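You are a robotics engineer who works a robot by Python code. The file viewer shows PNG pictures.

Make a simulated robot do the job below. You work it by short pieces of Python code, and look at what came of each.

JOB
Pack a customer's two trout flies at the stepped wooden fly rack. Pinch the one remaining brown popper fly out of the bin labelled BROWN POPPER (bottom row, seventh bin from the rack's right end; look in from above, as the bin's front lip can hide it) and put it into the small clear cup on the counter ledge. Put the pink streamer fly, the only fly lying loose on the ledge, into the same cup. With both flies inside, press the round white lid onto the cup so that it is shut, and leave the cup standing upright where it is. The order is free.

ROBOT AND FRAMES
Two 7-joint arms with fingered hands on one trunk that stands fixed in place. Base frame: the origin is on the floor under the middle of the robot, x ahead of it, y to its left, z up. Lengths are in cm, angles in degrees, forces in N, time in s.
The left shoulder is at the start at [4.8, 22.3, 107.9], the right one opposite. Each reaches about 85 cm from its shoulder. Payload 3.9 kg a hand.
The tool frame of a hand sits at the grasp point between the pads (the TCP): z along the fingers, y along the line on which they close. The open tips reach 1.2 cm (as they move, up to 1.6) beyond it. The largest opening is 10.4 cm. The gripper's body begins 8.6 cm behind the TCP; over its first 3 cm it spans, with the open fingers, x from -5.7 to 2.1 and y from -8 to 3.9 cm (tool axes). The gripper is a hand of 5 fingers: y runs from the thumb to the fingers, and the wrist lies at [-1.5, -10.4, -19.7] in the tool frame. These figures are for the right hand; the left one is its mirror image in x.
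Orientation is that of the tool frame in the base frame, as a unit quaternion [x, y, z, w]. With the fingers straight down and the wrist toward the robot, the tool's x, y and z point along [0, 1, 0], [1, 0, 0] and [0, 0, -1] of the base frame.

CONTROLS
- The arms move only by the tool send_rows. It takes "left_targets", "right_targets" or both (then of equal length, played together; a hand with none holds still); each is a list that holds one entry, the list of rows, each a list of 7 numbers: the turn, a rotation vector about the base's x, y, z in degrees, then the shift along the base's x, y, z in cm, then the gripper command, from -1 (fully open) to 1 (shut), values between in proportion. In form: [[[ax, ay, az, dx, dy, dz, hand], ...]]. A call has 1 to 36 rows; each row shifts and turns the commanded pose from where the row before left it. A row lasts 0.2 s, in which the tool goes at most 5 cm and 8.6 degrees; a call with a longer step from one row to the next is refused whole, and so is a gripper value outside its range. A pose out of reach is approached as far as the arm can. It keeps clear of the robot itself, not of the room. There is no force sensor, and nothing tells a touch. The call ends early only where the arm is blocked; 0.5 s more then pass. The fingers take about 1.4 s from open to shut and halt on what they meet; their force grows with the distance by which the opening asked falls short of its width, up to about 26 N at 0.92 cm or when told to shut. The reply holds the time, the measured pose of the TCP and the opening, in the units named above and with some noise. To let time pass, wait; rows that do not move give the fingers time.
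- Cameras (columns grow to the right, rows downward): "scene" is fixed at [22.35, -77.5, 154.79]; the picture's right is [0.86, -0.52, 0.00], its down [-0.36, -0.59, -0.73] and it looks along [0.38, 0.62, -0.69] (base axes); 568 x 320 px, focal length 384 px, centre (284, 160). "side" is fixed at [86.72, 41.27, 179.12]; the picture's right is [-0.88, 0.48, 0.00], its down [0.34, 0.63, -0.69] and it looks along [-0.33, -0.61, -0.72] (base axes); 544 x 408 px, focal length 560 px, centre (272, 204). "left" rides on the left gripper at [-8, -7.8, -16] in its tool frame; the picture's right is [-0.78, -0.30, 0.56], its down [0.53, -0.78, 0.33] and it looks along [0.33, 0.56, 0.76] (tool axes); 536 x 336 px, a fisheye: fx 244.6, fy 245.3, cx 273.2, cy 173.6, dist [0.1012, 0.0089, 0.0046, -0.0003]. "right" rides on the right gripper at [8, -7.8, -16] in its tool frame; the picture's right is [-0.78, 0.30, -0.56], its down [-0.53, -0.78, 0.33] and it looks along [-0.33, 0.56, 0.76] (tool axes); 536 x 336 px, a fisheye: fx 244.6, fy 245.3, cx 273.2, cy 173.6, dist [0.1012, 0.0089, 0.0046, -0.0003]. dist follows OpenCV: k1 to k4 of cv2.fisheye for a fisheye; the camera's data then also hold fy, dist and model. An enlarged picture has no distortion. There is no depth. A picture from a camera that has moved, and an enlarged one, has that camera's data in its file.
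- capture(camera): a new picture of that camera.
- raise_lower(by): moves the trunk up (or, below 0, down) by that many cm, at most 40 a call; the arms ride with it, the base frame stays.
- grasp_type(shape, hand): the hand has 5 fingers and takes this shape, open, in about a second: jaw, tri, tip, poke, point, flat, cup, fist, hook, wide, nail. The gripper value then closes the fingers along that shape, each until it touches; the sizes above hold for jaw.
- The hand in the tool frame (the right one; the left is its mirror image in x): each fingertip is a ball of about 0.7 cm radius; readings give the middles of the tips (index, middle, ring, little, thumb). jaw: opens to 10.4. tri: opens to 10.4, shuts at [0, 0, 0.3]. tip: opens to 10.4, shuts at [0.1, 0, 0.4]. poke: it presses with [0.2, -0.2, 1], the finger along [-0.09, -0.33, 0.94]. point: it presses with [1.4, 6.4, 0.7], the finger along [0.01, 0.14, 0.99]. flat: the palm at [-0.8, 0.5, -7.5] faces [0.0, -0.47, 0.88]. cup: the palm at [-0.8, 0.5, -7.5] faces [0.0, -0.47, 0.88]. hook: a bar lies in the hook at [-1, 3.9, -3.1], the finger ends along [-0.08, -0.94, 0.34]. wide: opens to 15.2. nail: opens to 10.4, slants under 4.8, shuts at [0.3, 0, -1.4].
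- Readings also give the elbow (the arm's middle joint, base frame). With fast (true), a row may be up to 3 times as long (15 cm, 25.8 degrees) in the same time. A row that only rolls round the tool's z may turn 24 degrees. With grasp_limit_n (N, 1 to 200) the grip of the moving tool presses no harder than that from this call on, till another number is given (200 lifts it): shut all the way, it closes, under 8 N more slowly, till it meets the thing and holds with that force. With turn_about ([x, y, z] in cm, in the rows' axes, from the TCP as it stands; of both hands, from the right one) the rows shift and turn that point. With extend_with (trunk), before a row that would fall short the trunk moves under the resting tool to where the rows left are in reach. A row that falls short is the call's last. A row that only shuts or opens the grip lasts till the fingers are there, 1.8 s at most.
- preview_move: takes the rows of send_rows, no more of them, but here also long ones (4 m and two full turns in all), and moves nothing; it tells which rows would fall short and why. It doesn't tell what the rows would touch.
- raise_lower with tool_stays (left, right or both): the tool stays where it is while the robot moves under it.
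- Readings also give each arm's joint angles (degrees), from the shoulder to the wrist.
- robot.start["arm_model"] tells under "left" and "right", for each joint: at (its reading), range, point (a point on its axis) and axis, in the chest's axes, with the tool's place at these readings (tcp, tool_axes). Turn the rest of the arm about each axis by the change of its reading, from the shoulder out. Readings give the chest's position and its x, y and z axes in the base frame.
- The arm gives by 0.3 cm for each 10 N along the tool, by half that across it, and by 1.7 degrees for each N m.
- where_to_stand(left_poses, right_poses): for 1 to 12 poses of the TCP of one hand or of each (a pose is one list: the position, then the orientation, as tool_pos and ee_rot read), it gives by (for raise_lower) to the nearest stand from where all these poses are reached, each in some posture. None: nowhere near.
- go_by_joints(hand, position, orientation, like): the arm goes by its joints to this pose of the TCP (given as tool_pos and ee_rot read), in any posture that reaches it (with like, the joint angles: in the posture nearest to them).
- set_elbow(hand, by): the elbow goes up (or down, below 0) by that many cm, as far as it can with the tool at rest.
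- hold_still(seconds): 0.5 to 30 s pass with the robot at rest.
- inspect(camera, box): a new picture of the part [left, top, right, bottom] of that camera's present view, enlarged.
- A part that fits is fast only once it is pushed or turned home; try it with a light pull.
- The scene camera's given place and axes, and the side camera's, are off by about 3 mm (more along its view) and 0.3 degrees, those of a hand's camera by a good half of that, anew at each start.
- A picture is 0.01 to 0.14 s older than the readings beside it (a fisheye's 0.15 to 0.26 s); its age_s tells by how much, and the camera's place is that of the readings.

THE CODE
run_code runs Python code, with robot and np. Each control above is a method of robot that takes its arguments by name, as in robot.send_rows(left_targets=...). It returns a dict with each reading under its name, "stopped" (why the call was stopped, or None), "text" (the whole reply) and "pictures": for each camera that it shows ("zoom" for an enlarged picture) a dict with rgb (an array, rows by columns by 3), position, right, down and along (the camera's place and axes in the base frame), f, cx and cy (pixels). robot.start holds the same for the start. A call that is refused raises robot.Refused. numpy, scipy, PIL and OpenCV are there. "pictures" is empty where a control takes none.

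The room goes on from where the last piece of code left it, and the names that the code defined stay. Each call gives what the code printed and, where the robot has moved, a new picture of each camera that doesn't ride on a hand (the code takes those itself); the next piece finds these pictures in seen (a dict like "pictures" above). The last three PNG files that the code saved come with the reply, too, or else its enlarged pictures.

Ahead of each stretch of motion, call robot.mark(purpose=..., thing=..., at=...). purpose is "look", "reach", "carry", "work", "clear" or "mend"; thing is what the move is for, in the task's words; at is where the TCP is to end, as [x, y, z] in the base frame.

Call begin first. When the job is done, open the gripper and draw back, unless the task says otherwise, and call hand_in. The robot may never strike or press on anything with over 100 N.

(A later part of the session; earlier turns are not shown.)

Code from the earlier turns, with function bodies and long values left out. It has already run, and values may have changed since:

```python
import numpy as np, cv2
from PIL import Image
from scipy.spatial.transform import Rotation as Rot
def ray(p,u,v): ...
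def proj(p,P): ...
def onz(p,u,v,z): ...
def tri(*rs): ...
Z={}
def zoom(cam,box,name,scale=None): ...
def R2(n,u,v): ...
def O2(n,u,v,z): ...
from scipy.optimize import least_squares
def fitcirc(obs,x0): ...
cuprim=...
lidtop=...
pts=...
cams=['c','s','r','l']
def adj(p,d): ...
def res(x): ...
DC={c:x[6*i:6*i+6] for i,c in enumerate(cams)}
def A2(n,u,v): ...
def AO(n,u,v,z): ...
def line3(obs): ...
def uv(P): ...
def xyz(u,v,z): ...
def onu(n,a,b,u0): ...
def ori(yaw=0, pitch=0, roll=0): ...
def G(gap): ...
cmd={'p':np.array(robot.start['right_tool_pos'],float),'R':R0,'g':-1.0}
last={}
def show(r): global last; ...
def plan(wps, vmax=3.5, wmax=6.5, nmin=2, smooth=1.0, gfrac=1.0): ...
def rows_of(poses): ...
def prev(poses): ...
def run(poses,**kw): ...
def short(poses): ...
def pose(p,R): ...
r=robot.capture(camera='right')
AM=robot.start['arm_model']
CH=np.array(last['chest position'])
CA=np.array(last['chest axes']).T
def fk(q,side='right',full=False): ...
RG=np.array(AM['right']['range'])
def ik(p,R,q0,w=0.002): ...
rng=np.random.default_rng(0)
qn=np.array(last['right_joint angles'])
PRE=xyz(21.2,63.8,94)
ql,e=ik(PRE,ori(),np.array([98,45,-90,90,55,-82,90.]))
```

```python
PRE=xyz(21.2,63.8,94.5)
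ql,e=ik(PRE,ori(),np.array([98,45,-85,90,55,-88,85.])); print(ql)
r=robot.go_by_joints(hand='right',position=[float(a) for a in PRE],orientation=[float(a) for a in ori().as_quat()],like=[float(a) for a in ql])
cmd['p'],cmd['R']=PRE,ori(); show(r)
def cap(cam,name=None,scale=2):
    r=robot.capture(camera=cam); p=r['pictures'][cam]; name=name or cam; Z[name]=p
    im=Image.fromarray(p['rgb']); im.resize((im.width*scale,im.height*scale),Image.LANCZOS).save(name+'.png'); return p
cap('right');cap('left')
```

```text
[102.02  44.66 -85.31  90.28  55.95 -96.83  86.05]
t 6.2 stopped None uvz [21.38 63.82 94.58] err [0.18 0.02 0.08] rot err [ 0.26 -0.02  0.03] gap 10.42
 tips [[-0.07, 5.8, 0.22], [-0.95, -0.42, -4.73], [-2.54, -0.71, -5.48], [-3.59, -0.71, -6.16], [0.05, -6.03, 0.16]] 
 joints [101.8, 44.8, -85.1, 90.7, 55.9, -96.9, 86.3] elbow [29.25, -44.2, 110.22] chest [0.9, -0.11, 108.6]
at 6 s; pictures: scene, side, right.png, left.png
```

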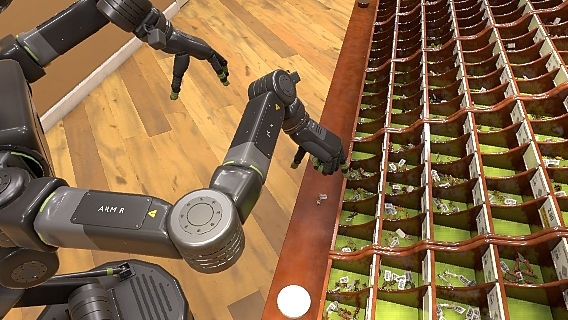

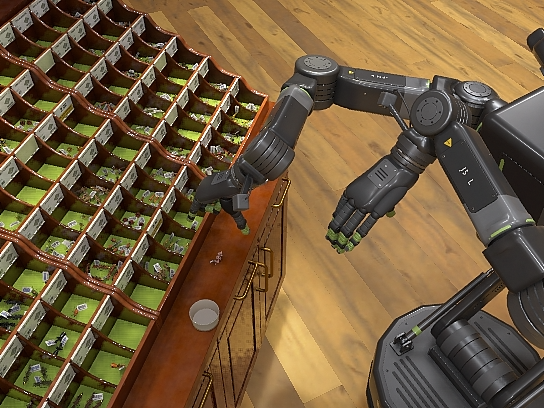

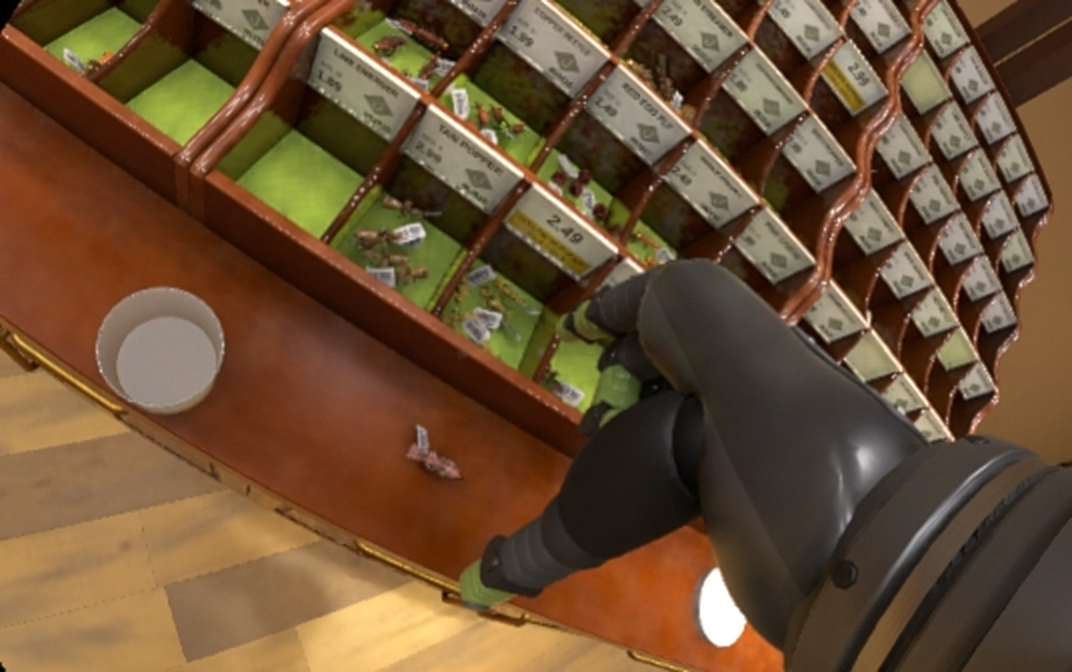

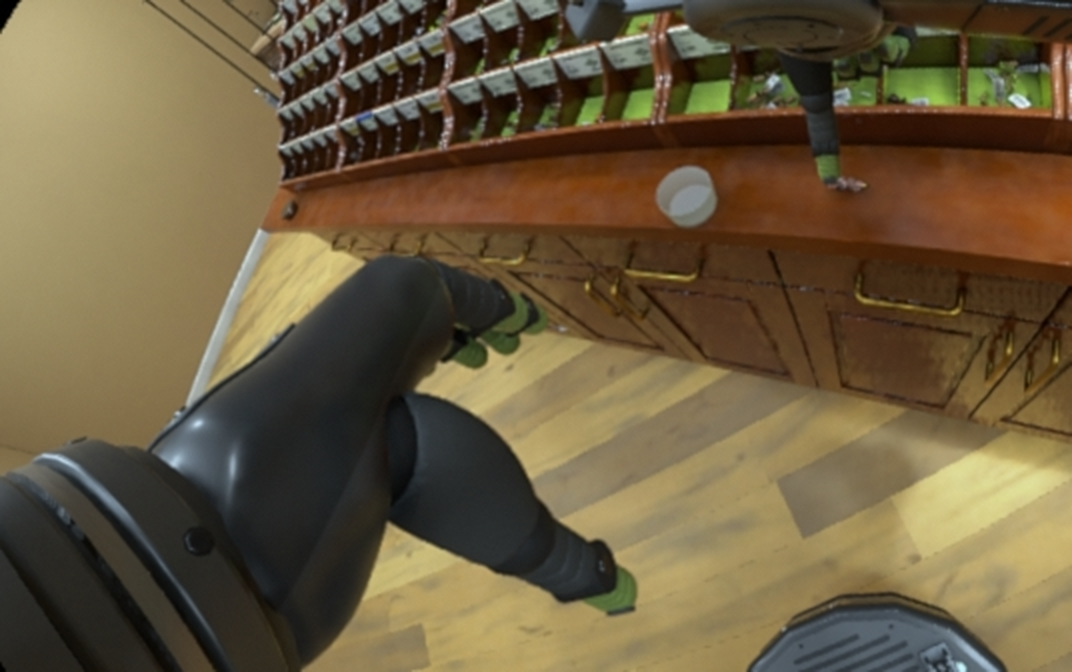

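```python
zoom('right',[195,205,240,250],'r_pink',2)
zoom('right',[40,135,120,215],'r_cup',2)
zoom('right',[255,170,305,215],'r_pop3',2)
# right camera's correction in the tool frame
Rs0=Rot.from_quat(robot.start['right_ee_rot'])
DRt=np.concatenate([Rs0.inv().apply(DC['r'][:3]),Rs0.inv().apply(DC['r'][3:])])
def adjr(p,R=None):
    R=R or Rot.from_quat(last['right_ee_rot'])
    return adj(p,np.concatenate([R.apply(DRt[:3]),R.apply(DRt[3:])]))
for n in ['r_pink','r_cup','r_pop3']: Z[n+'a']=adjr(Z[n])
print(2*proj(Z['r_pinka'],[59.49,-31.18,84]),2*proj(Z['r_pinka'],[62.99,-29.72,84.03]),2*proj(Z['r_pop3a'],[64.47,-38.86,85.44]),2*proj(Z['r_cupa'],[69.39,-17.59,86.22]))
```

```text
r_pink (536, 536, 3) {'position': [60.17, -18.86, 110.54], 'right': [-0.34, -0.761, 0.553], 'down': [-0.927, 0.172, -0.333], 'along': [0.158, -0.626, -0.764], 'f': 1999.5, 'cx': 739.7, 'cy': -187.8, 'age_s': 0.186}
r_cup (536, 536, 3) {'position': [60.17, -18.86, 110.54], 'right': [-0.34, -0.761, 0.553], 'down': [-0.927, 0.172, -0.333], 'along': [0.158, -0.626, -0.764], 'f': 1017.9, 'cx': 1237.0, 'cy': 260.3, 'age_s': 0.186}
r_pop3 (536, 536, 3) {'position': [60.17, -18.86, 110.54], 'right': [-0.34, -0.761, 0.553], 'down': [-0.927, 0.172, -0.333], 'along': [0.158, -0.626, -0.764], 'f': 1999.5, 'cx': 211.8, 'cy': 112.3, 'age_s': 0.186}
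[747.98 679.55] [406.69 259.5 ] [401.42 343.26] [622.9  501.56]
at 6 s; pictures: r_pink.png, r_cup.png, r_pop3.png
```

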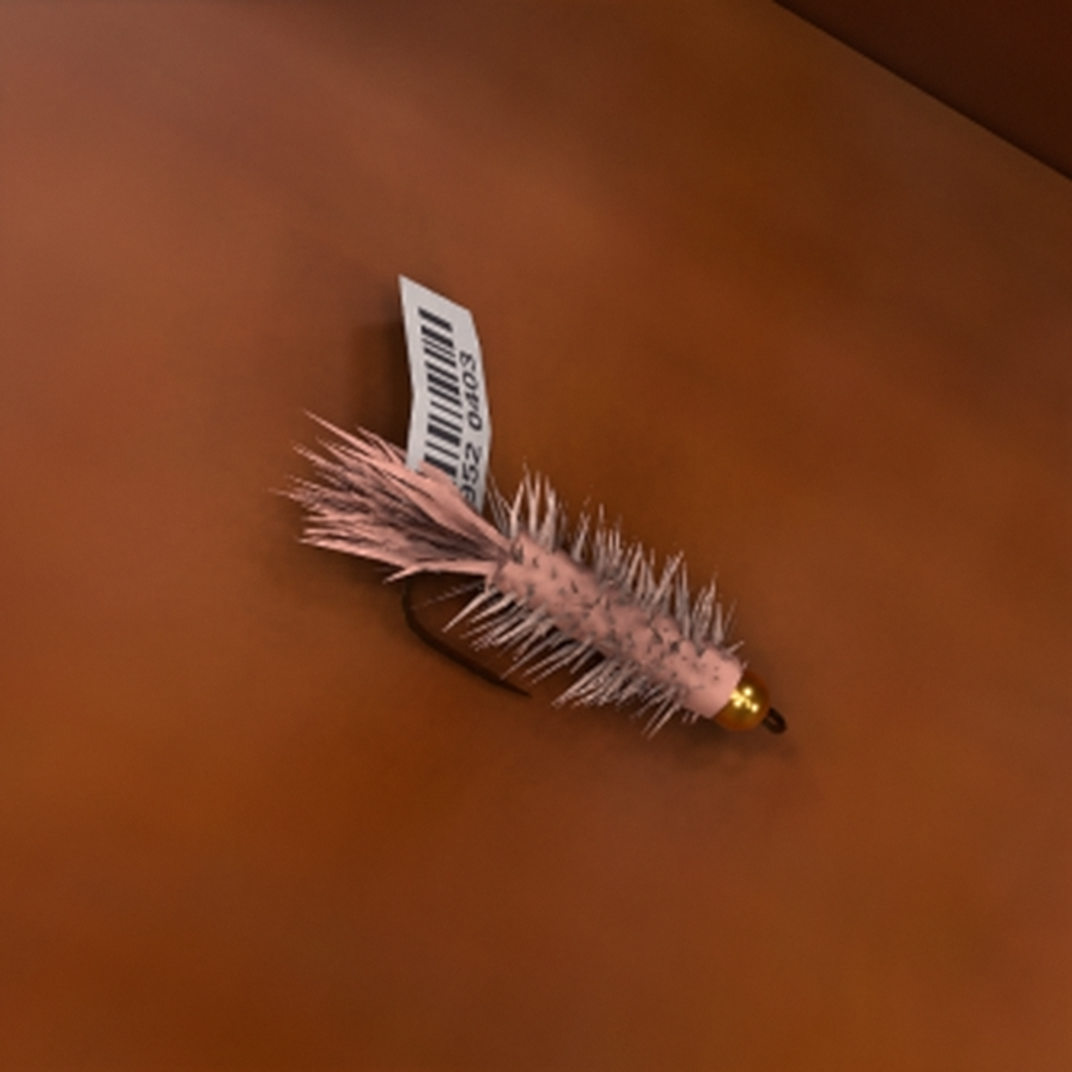

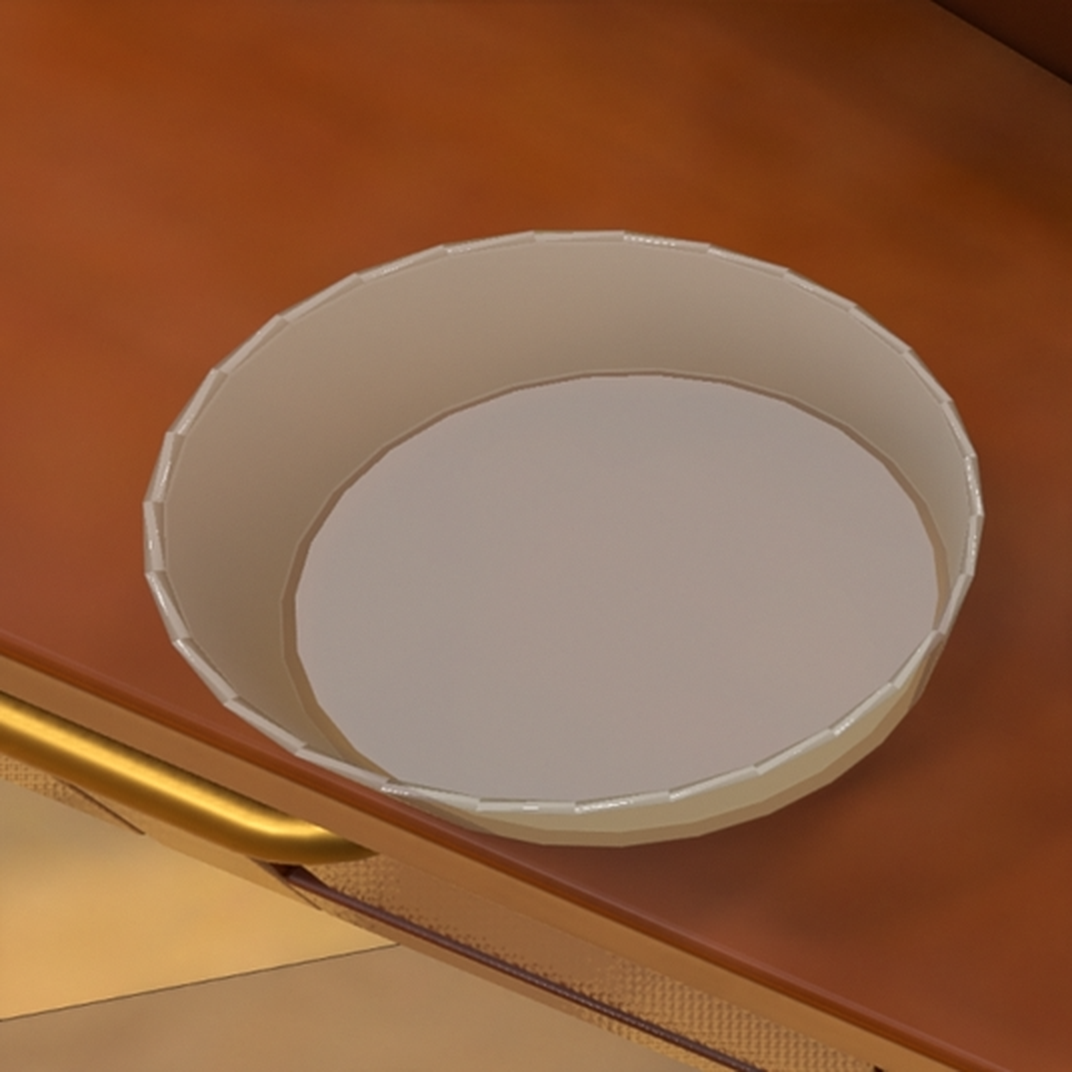

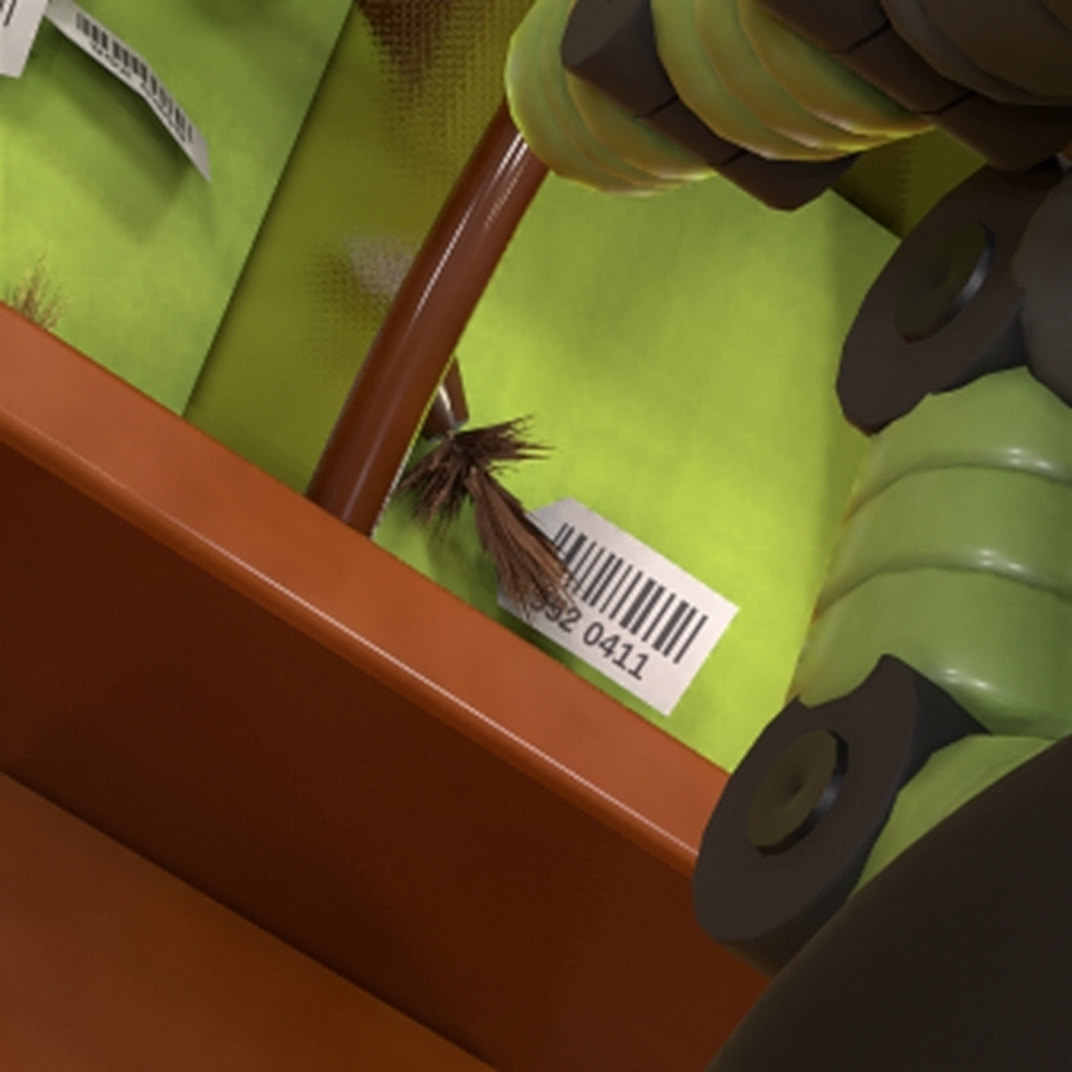

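```python
view={}  # image name -> view id ; views of the right camera carry the tool rotation
for n in ['r_pop','r_lid','r_pop2']: view[n]='r0'
for n in ['r_pink','r_cup','r_pop3']: view[n]='r1'
vR={'r0':Rs0,'r1':Rot.from_quat(last['right_ee_rot'])}
pts['bead'].append(('r_pink',745,703)); pts['eye'].append(('r_pink',776,721)); pts['ptag'].append(('r_pink',400,275))
pts['ptag1'].append(('r_pop3',669,715)); pts['ptag2'].append(('r_pop3',740,606))
pts['neck']=[('c_pop2',602,322),('r_pop2',432,425),('l_pop2',452,592),('r_pop3',452,432)]
cuprim['r_cup']=[(144,502),(215,370),(355,275),(532,232),(710,243),(855,305),(948,398),(984,515),(944,635),(835,735),(670,800),(480,810),(300,755),(175,645)]
def bundle():
    global DC,PT,CUP,LID,DV
    names=list(pts); vs=list(vR); nv=len(vs); o0=24+6*nv
    def cams_(x):
        D={c:x[6*i:6*i+6] for i,c in enumerate(cams)}; W={v:x[24+6*i:30+6*i] for i,v in enumerate(vs)}; Q={}
        for im in set([o[0] for n in names for o in pts[n]]+list(cuprim)+list(lidtop)):
            if im[0]=='r':
                R=vR[view[im]]; Q[im]=adj(Z[im],np.concatenate([R.apply(D['r'][:3]),R.apply(D['r'][3:])])+W[view[im]])
            else: Q[im]=adj(Z[im],D[im[0]])
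        return D,W,Q
    def res(x):
        D,W,Q=cams_(x); o=[]
        for c in cams:
            s=(0.25,0.22) if c in 'cs' else (0.13,0.13)
            o+=list(D[c][:3]/s[0])+list(D[c][3:]/s[1])
        for v in vs: o+=list(W[v][:3]/0.03)+list(W[v][3:]/0.06)
        for i,n in enumerate(names):
            P=x[o0+3*i:o0+3+3*i]
            for im,u,v in pts[n]:
                oo,d=ray(Q[im],u/2,v/2); o+=list((np.eye(3)-np.outer(d,d))@(P-oo)/0.04)
        for obs,c in ((cuprim,x[-8:-4]),(lidtop,x[-4:])):
            for im,pp in obs.items():
                for u,v in pp:
                    P=onz(Q[im],u/2,v/2,c[2]); o.append((np.hypot(*(P[:2]-c[:2]))-c[3])/0.05)
        return np.array(o)
    x0=np.concatenate([np.zeros(o0)]+[tri(*[R2(*o) for o in pts[n]])[0] for n in names]+[[69.46,-17.7,86.46,2.89],[41.82,-48.69,84.63,3.16]])
    r=least_squares(res,x0); x=r.x
    DC,DV,Q=cams_(x); PT={n:x[o0+3*i:o0+3+3*i] for i,n in enumerate(names)}; CUP=x[-8:-4]; LID=x[-4:]
    print(DC,DV,np.std(r.fun[o0:]))
    for n in names: print(n,uv(PT[n]))
    print('cup',uv(CUP[:3]),CUP[3],'lid',uv(LID[:3]),LID[3])
bundle()
def cam(n):
    if n[0]=='r':
        v=view.get(n); R=vR[v] if v else Rot.from_quat(last['right_ee_rot'])
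        return adj(Z[n],np.concatenate([R.apply(DC['r'][:3]),R.apply(DC['r'][3:])])+(DV[v] if v in DV else 0))
    return adj(Z[n],DC[n[0]])
def A2(n,u,v): return ray(cam(n),u/2,v/2)
def AO(n,u,v,z): return onz(cam(n),u/2,v/2,z)
print('ledge/wall',line3([('s_pink',302,0),('s_pink',0,620),('r_pop',255,0),('r_pop',628,1070),('l_lab',0,883),('l_lab',1070,775),('s_lid',330,0),('s_lid',0,670),('r_lid',748,0),('r_lid',940,545),('l_cupz',0,212),('l_cupz',1070,105),('r_pink',775,0),('r_pink',1070,182)]))
print('lip inner top',line3([('c_pop',428,0),('c_pop',313,638),('s_pop',955,0),('s_pop',540,812),('r_pop',415,0),('r_pop',803,1070),('l_lab',0,775),('l_lab',1070,613),('r_pop3',0,302),('r_pop3',725,772)]))
print('ledge front',line3([('c_pink',245,0),('c_pink',57,638),('s_pink',1087,490),('s_pink',955,812),('c_lid',237,0),('c_lid',50,638),('s_lid',1087,235),('s_lid',845,812),('r_lid',0,430),('r_lid',205,1070),('l_cupz',0,843),('l_cupz',1070,862)]))
print('body end',uv(tri(A2('c_pink',563,322),A2('s_pink',558,415),A2('r_pink',510,562))[0]),'hookpt',uv(tri(A2('s_pink',633,412),A2('r_pink',530,696))[0]))
```

```text
{'c': array([-0.12,  0.03,  0.16, -0.11,  0.06,  0.17]), 's': array([-0.21, -0.16, -0.11,  0.17, -0.03, -0.01]), 'r': array([ 0.05,  0.04, -0.09, -0.1 ,  0.06,  0.02]), 'l': array([ 0.17,  0.1 , -0.11,  0.12, -0.02,  0.13])} {'r0': array([-0.01,  0.01,  0.02,  0.02, -0.01,  0.  ]), 'r1': array([ 0.  , -0.01, -0.01, -0.01, -0.  , -0.01])} 0.6301806365945068
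bead [20.11 64.04 84.15]
eye [19.8  64.03 84.08]
ptag [23.61 65.49 84.18]
phead [18.21 72.99 85.58]
ptag1 [15.18 71.18 86.19]
ptag2 [15.15 72.03 86.61]
bl [18.93 77.38 85.09]
br [12.6  77.42 85.05]
labtl [18.82 77.25 93.11]
neck [17.62 72.5  85.73]
cup [36.69 61.43 86.37] 2.8854827718651417 lid [-4.82 63.92 84.38] 3.159877187663968
ledge/wall (np.float64(44.922054826184635), np.float64(69.00820288184103), np.float64(83.49915825273368), np.float64(0.02938795895429724))
lip inner top (np.float64(44.8035877884178), np.float64(69.76059628958697), np.float64(88.02266349586294), np.float64(0.027680113896299187))
ledge front (np.float64(45.02239300261754), np.float64(58.701500030740334), np.float64(83.58179955346314), np.float64(0.018367870023461783))
body end [22.11 64.1  84.32] hookpt [21.35 63.57 83.6 ]
at 6 s; pictures: none, as the robot has not moved
```

```python
run(plan([(xyz(21.15,64.07,87.5),ori(),G(2.6))],vmax=1.4))
zoom('scene',[285,150,365,215],'c_hand',2)
zoom('side',[185,195,265,275],'s_hand',2)
zoom('right',[215,150,365,300],'r_hand',2)
```

```text
t 8.1 stopped None uvz [21.23 64.11 87.46] err [ 0.08  0.04 -0.04] rot err [ 0.26 -0.02  0.03] gap 2.49
 tips [[0.16, 0.98, 0.23], [-0.92, -0.43, -4.86], [-2.39, -0.66, -5.73], [-3.65, -0.83, -6.19], [0.15, -1.41, 0.18]] 
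 joints [96.5, 45.6, -89.0, 91.6, 52.2, -90.6, 90.8] elbow [29.35, -44.11, 107.35] chest [1.08, -0.08, 108.27]
c_hand (320, 568, 3) {'position': [22.35, -77.5, 154.79], 'right': [0.856, -0.517, 0.0], 'down': [-0.356, -0.589, -0.725], 'along': [0.375, 0.621, -0.688], 'f': 1890.4, 'cx': 82.2, 'cy': 49.2, 'age_s': 0.072}
s_hand (408, 544, 3) {'position': [86.72, 41.27, 179.12], 'right': [-0.878, 0.478, 0.0], 'down': [0.345, 0.633, -0.693], 'along': [-0.331, -0.608, -0.721], 'f': 2858.5, 'cx': 511.7, 'cy': 45.9, 'age_s': 0.113}
r_hand (536, 536, 3) {'position': [60.44, -19.26, 103.36], 'right': [-0.338, -0.761, 0.553], 'down': [-0.928, 0.171, -0.331], 'along': [0.158, -0.626, -0.764], 'f': 798.7, 'cx': 205.1, 'cy': 80.4, 'age_s': 0.187}
at 8 s; pictures: scene, side, c_hand.png, s_hand.png, r_hand.png
```

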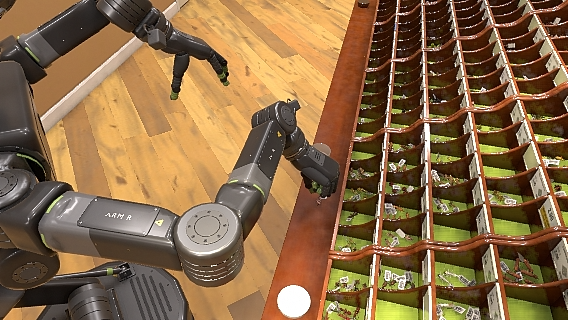

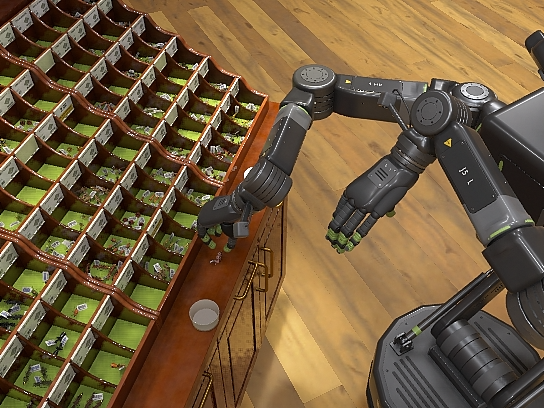

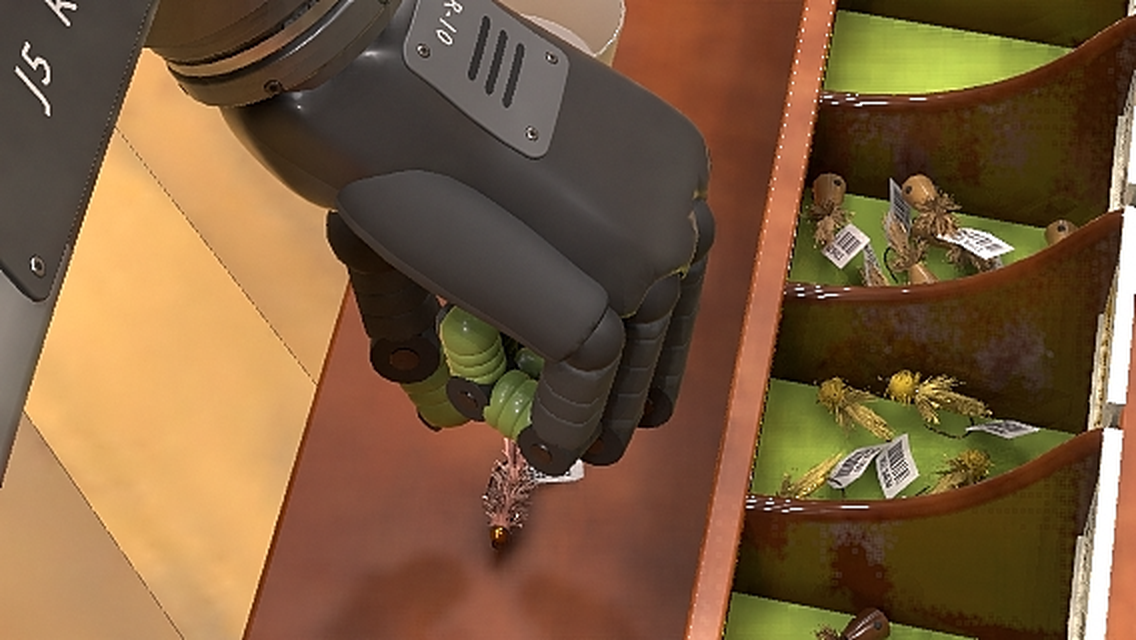

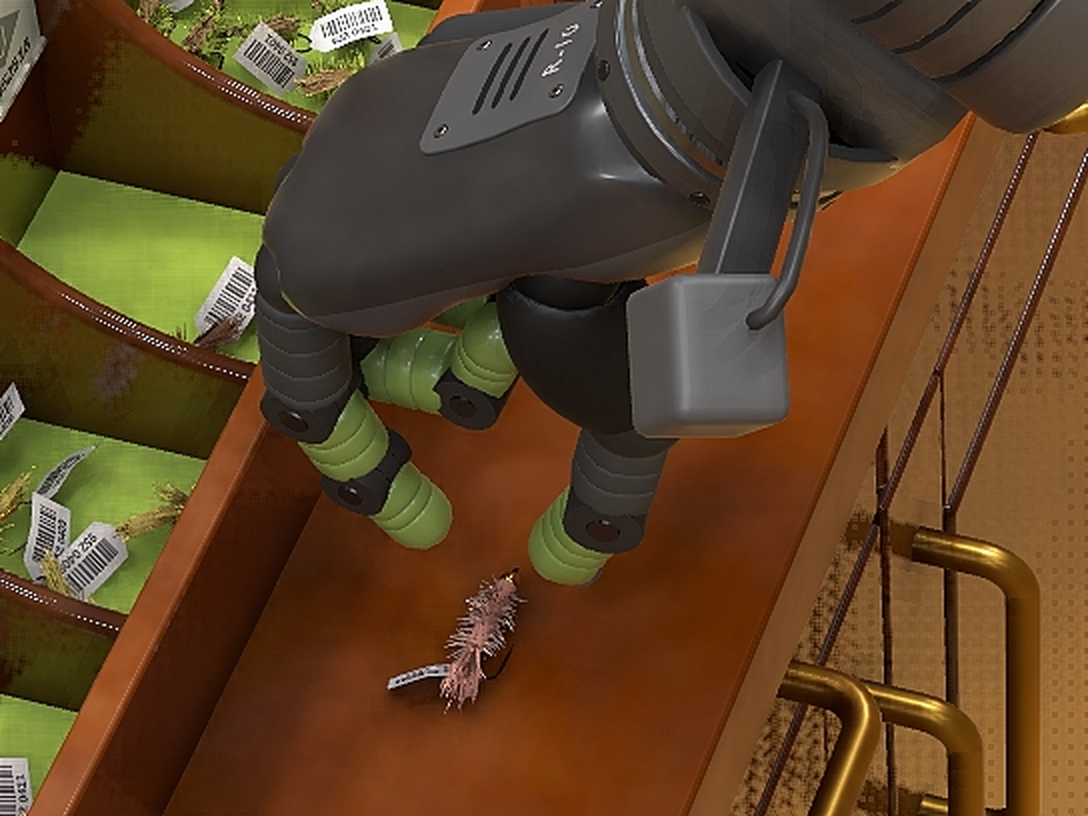

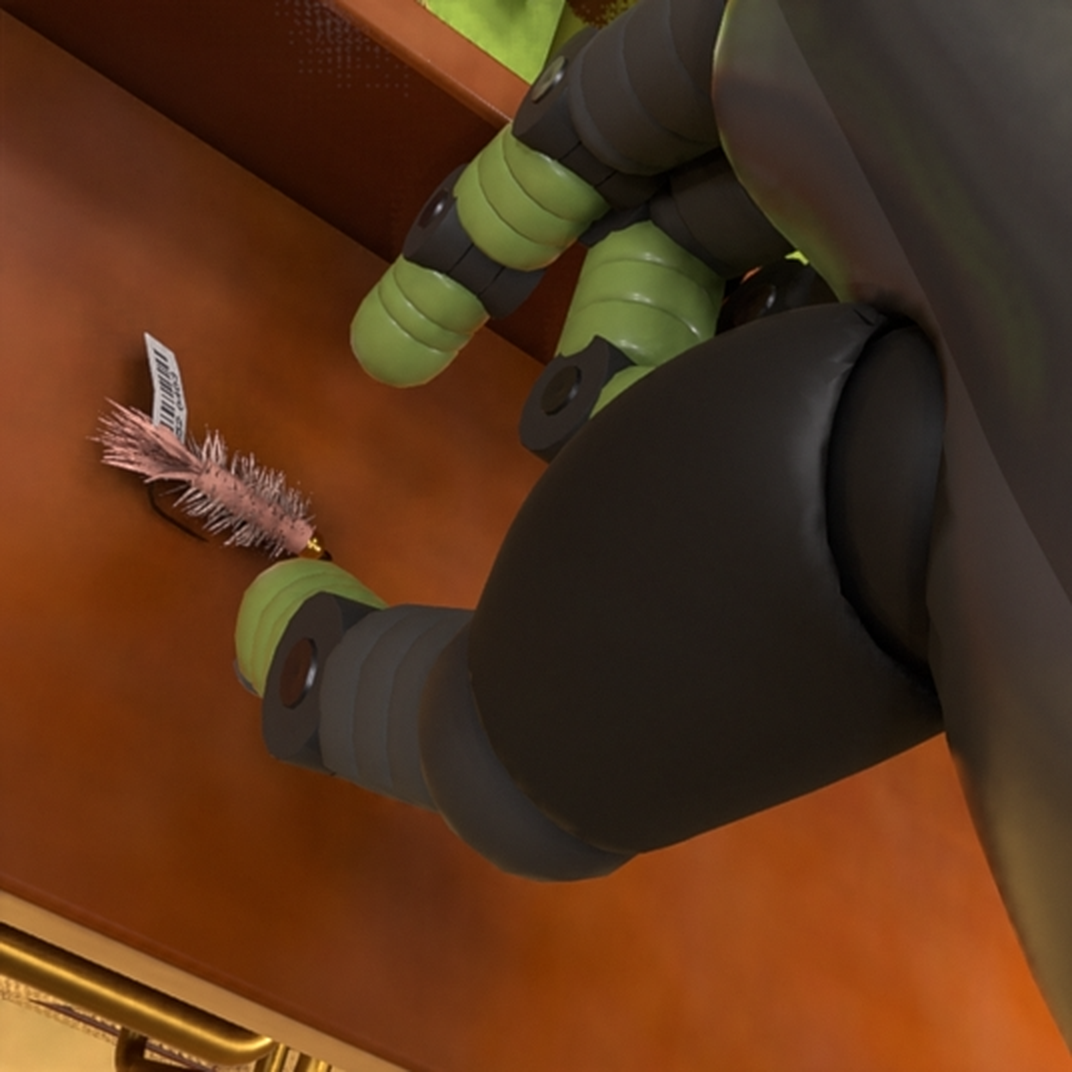

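```python
r=robot.capture(camera='right'); show(r)
TP=np.array(r['right_tool_pos']); TR=Rot.from_quat(r['right_ee_rot'])
def T(P): return TR.inv().apply(P-TP)
def tt(*o):
    P,e=tri(*[A2(*a) for a in o]); return T(P),e
print('index tip',tt(('s_hand',421,517),('r_hand',402,335)))
print('thumb tip',tt(('s_hand',563,549),('r_hand',295,625)))
print('index DIP cap',tt(('s_hand',350,494),('r_hand',435,210)))
print('index PIP cap',tt(('s_hand',293,420),('r_hand',548,78)))
print('thumb IP cap',tt(('s_hand',602,530),('r_hand',298,672)))
print('middle DIP cap',tt(('s_hand',462,405),('r_hand',561,390)))
for nm,P in [('itip',r['right_fingertips'][0]),('ttip',r['right_fingertips'][4])]:
    W=TP+TR.apply(P); print(nm,2*proj(cam('s_hand'),W),2*proj(cam('r_hand'),W),2*proj(cam('c_hand'),W))
print('bead',2*proj(cam('r_hand'),PT['bead']))
def onx(n,a,b,x0):
    o,d=A2(n,a,b); o=T(o); d=TR.inv().apply(d); return o+d*(x0-o[0])/d[0]
for nm,a,b,x0 in [('thumb IP cap -x',404,359,-0.8),('little PIP',541,453,-5.0),('little DIP',468,399,-4.6),('ring PIP',598,447,-3.6),('mid PIP',650,408,-1.9),('little MCP',590,335,-4.7)]:
    print(nm,onx('c_hand',a,b,x0))
for nm,a,b,x0 in [('thumb MCP',625,440,0.2),('index MCP',300,290,1.2),('thumb CMC',570,300,0.2)]:
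    print(nm,onx('s_hand',a,b,x0))
print('thumb MCP',tt(('s_hand',625,432),('r_hand',545,750)))
```

```text
Traceback (most recent call last):
  File "code18", line 2, in <module>
    r=robot.capture(camera='right'); show(r)
                                     ~~~~^^^
  File "code10", line 13, in show
    p=np.array(r['right_tool_pos']); R=Rot.from_quat(r['right_ee_rot'])
               ~^^^^^^^^^^^^^^^^^^
KeyError: 'right_tool_pos'
at 8 s; pictures: none, as the robot has not moved
```

```python
print(r.keys(), r['text'])
pr=r['pictures']['right']
# tool pose from the hand camera's place
Mc=np.array([[-0.78,0.30,-0.56],[-0.53,-0.78,0.33],[-0.33,0.56,0.76]])
p0=robot.start['pictures']['right']; Ct=Rs0.inv().apply(np.array([p0['right'],p0['down'],p0['along']])); Cp=Rs0.inv().apply(np.array(p0['position'])-robot.start['right_tool_pos'])
def toolfrom(p):
    R=Rot.align_vectors(np.array([p['right'],p['down'],p['along']]),Ct)[0]; return np.array(p['position'])-R.apply(Cp),R
TP,TR=toolfrom(Z['r_hand']); print(Cp,uv(TP))
last={'right_ee_rot':TR.as_quat(),'right_tool_pos':TP}
def T(P): return TR.inv().apply(P-TP)
def tt(*o):
    P,e=tri(*[A2(*a) for a in o]); return T(P),e
print('index tip',tt(('s_hand',421,517),('r_hand',402,335)))
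print('thumb tip',tt(('s_hand',563,549),('r_hand',295,625)))
print('index DIP cap',tt(('s_hand',350,494),('r_hand',435,210)))
print('index PIP cap',tt(('s_hand',293,420),('r_hand',548,78)))
print('thumb IP cap',tt(('s_hand',602,530),('r_hand',298,672)))
print('middle DIP cap',tt(('s_hand',462,405),('r_hand',561,390)))
for nm,P in [('itip',[0.16,0.98,0.23]),('ttip',[0.15,-1.41,0.18])]:
    W=TP+TR.apply(P); print(nm,2*proj(cam('s_hand'),W),2*proj(cam('r_hand'),W),2*proj(cam('c_hand'),W))
print('bead',2*proj(cam('r_hand'),PT['bead']))
def onx(n,a,b,x0):
    o,d=A2(n,a,b); o=T(o); d=TR.inv().apply(d); return o+d*(x0-o[0])/d[0]
for nm,a,b,x0 in [('thumb IP cap -x',404,359,-0.8),('little PIP',541,453,-5.0),('little DIP',468,399,-4.6),('ring PIP',598,447,-3.6),('mid PIP',650,408,-1.9),('little MCP',590,335,-4.7)]:
    print(nm,onx('c_hand',a,b,x0))
for nm,a,b,x0 in [('thumb MCP',625,440,0.2),('index MCP',300,290,1.2),('thumb CMC',570,300,0.2)]:
    print(nm,onx('s_hand',a,b,x0))
print('thumb MCP',tt(('s_hand',625,432),('r_hand',545,750)))
print(robot.preview_move(right_targets=[[[0,0,0,0,0,0,cmd['g']]]])['text'])
```

```text
dict_keys(['stopped', 'text', 'taken', 'pictures']) taken
[  8.1   -7.76 -15.9 ] [21.09 64.08 87.41]
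index tip (array([ 0.98,  0.98, -0.96]), [0.15, 0.15])
thumb tip (array([ 0.38, -2.03,  0.05]), [0.14, 0.14])
index DIP cap (array([ 1.46,  2.24, -1.76]), [0.09, 0.09])
index PIP cap (array([ 1.62,  3.18, -3.82]), [0.01, 0.01])
thumb IP cap (array([ 1.16, -3.19, -1.92]), [0.06, 0.06])
middle DIP cap (array([ 0.12,  0.13, -3.52]), [0.04, 0.04])
itip [436.45 518.17] [388.91 396.9 ] [555.75 425.  ]
ttip [545.23 541.18] [329.75 573.86] [457.06 405.64]
bead [312.13 549.28]
thumb IP cap -x [-0.8  -2.63 -2.16]
little PIP [-5.    1.16 -4.6 ]
little DIP [-4.6  -0.6  -5.46]
ring PIP [-3.6   2.28 -3.54]
mid PIP [-1.9   3.23 -3.25]
little MCP [-4.7   1.89 -8.3 ]
thumb MCP [ 0.2  -3.39 -3.74]
index MCP [ 1.2   2.84 -7.38]
thumb CMC [ 0.2  -2.47 -7.67]
thumb MCP (array([-5.21, -1.13,  2.79]), [0.04, 0.04])
every row is in reach
right fingertips at the last pose, as now bent (base frame): [[61.1, -31.0, 87.3], [59.4, -30.7, 92.4], [58.0, -31.6, 93.2], [57.2, -32.3, 93.8], [59.3, -29.2, 87.4]]
at 8 s; pictures: scene, side
```

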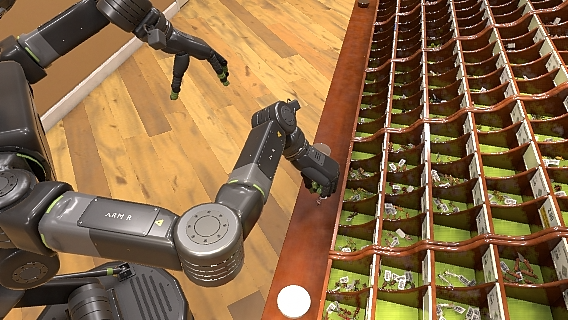

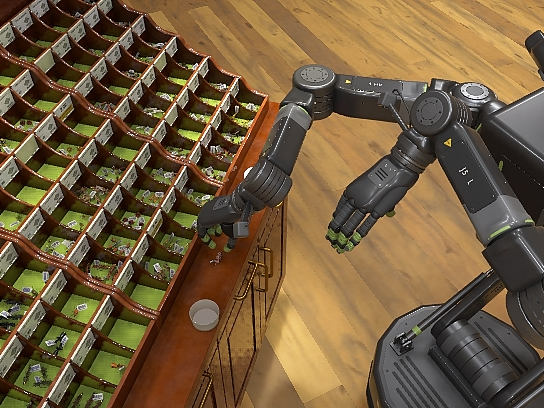

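```python
zoom('side',[195,215,245,270],'s_hand2',2)
zoom('right',[215,150,365,300],'r_hand2',2)
print(np.abs(Z['r_hand2']['rgb'].astype(int)-Z['r_hand']['rgb']).mean())
print(robot.preview_move(right_targets=[[[0,0,0,0,0,0,cmd['g']]]]))
```

```text
s_hand2 (408, 544, 3) {'position': [86.72, 41.27, 179.12], 'right': [-0.878, 0.478, 0.0], 'down': [0.345, 0.633, -0.693], 'along': [-0.331, -0.608, -0.721], 'f': 4157.8, 'cx': 657.7, 'cy': -81.6, 'age_s': 0.113}
r_hand2 (536, 536, 3) {'position': [60.44, -19.26, 103.36], 'right': [-0.338, -0.761, 0.553], 'down': [-0.928, 0.171, -0.331], 'along': [0.158, -0.626, -0.764], 'f': 798.7, 'cx': 205.1, 'cy': 80.4, 'age_s': 0.187}
0.9931522425187496
{'stopped': None, 'text': 'every row is in reach\nright fingertips at the last pose, as now bent (base frame): [[61.1, -31.0, 87.3], [59.4, -30.7, 92.4], [58.0, -31.6, 93.2], [57.2, -32.3, 93.8], [59.3, -29.2, 87.4]]', 'every row is in reach': '', 'right fingertips at the last pose, as now bent (base frame)': [[61.1, -31.0, 87.3], [59.4, -30.7, 92.4], [58.0, -31.6, 93.2], [57.2, -32.3, 93.8], [59.3, -29.2, 87.4]], 'pictures': {}}
at 8 s; pictures: scene, side, s_hand2.png, r_hand2.png
```

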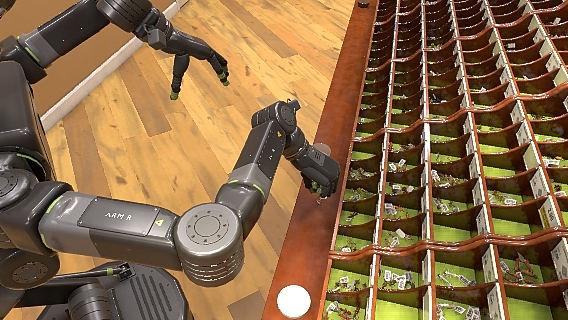

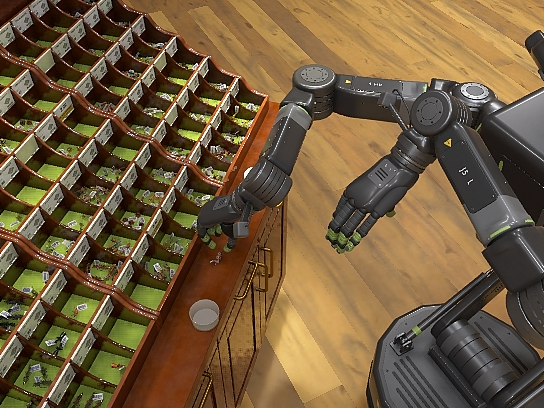

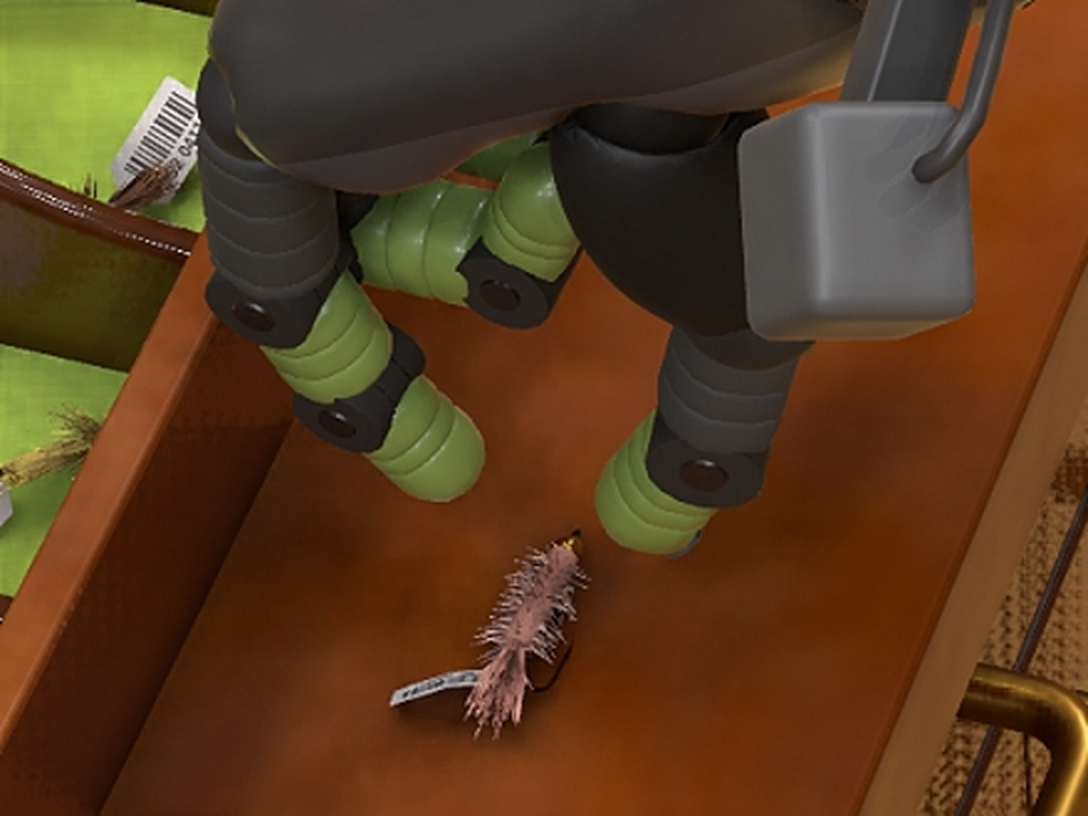

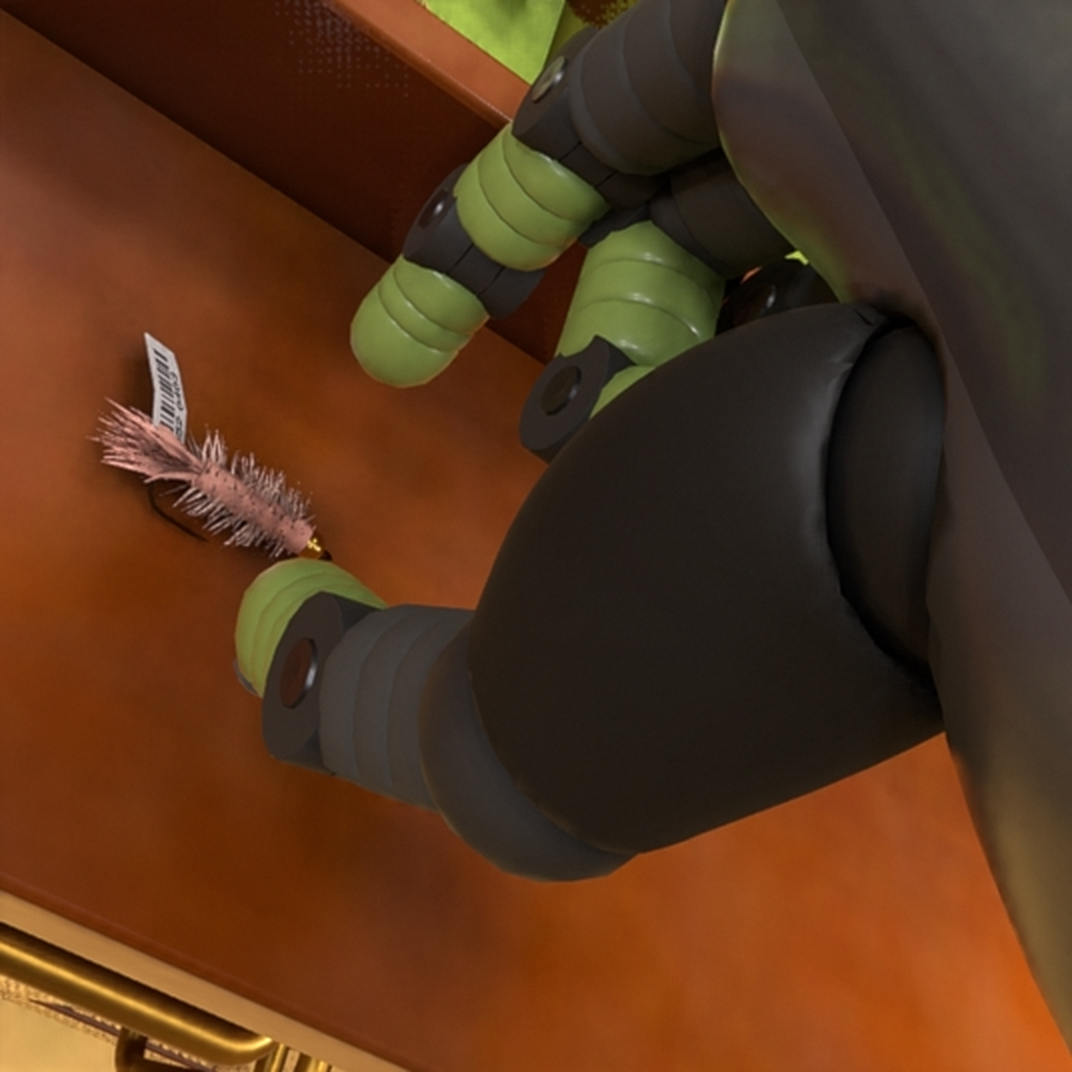

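```python
run(plan([(xyz(21.0,64.1,86.1),ori(),G(2.6))],vmax=0.6))
zoom('side',[195,215,245,270],'s_hand2',2)
zoom('right',[215,150,365,300],'r_hand2',2)
```

```text
t 9.1 stopped None uvz [21.08 64.07 86.19] err [ 0.08 -0.03  0.09] rot err [0.36 0.03 0.03] gap 2.45
 tips [[0.05, 1.99, 0.37], [-0.89, -0.44, -4.69], [-2.51, -0.69, -5.51], [-3.57, -0.79, -6.25], [0.03, -2.11, 0.29]] 
 joints [95.1, 45.8, -89.2, 91.8, 51.2, -89.5, 91.5] elbow [28.98, -44.48, 106.41] chest [1.09, -0.08, 108.27]
s_hand2 (408, 544, 3) {'position': [86.72, 41.27, 179.12], 'right': [-0.878, 0.478, 0.0], 'down': [0.345, 0.633, -0.693], 'along': [-0.331, -0.608, -0.721], 'f': 4157.8, 'cx': 657.7, 'cy': -81.6, 'age_s': 0.117}
r_hand2 (536, 536, 3) {'position': [60.23, -19.4, 102.15], 'right': [-0.339, -0.762, 0.552], 'down': [-0.928, 0.172, -0.331], 'along': [0.157, -0.625, -0.765], 'f': 798.7, 'cx': 205.1, 'cy': 80.4, 'age_s': 0.191}
at 9 s; pictures: scene, side, s_hand2.png, r_hand2.png
```

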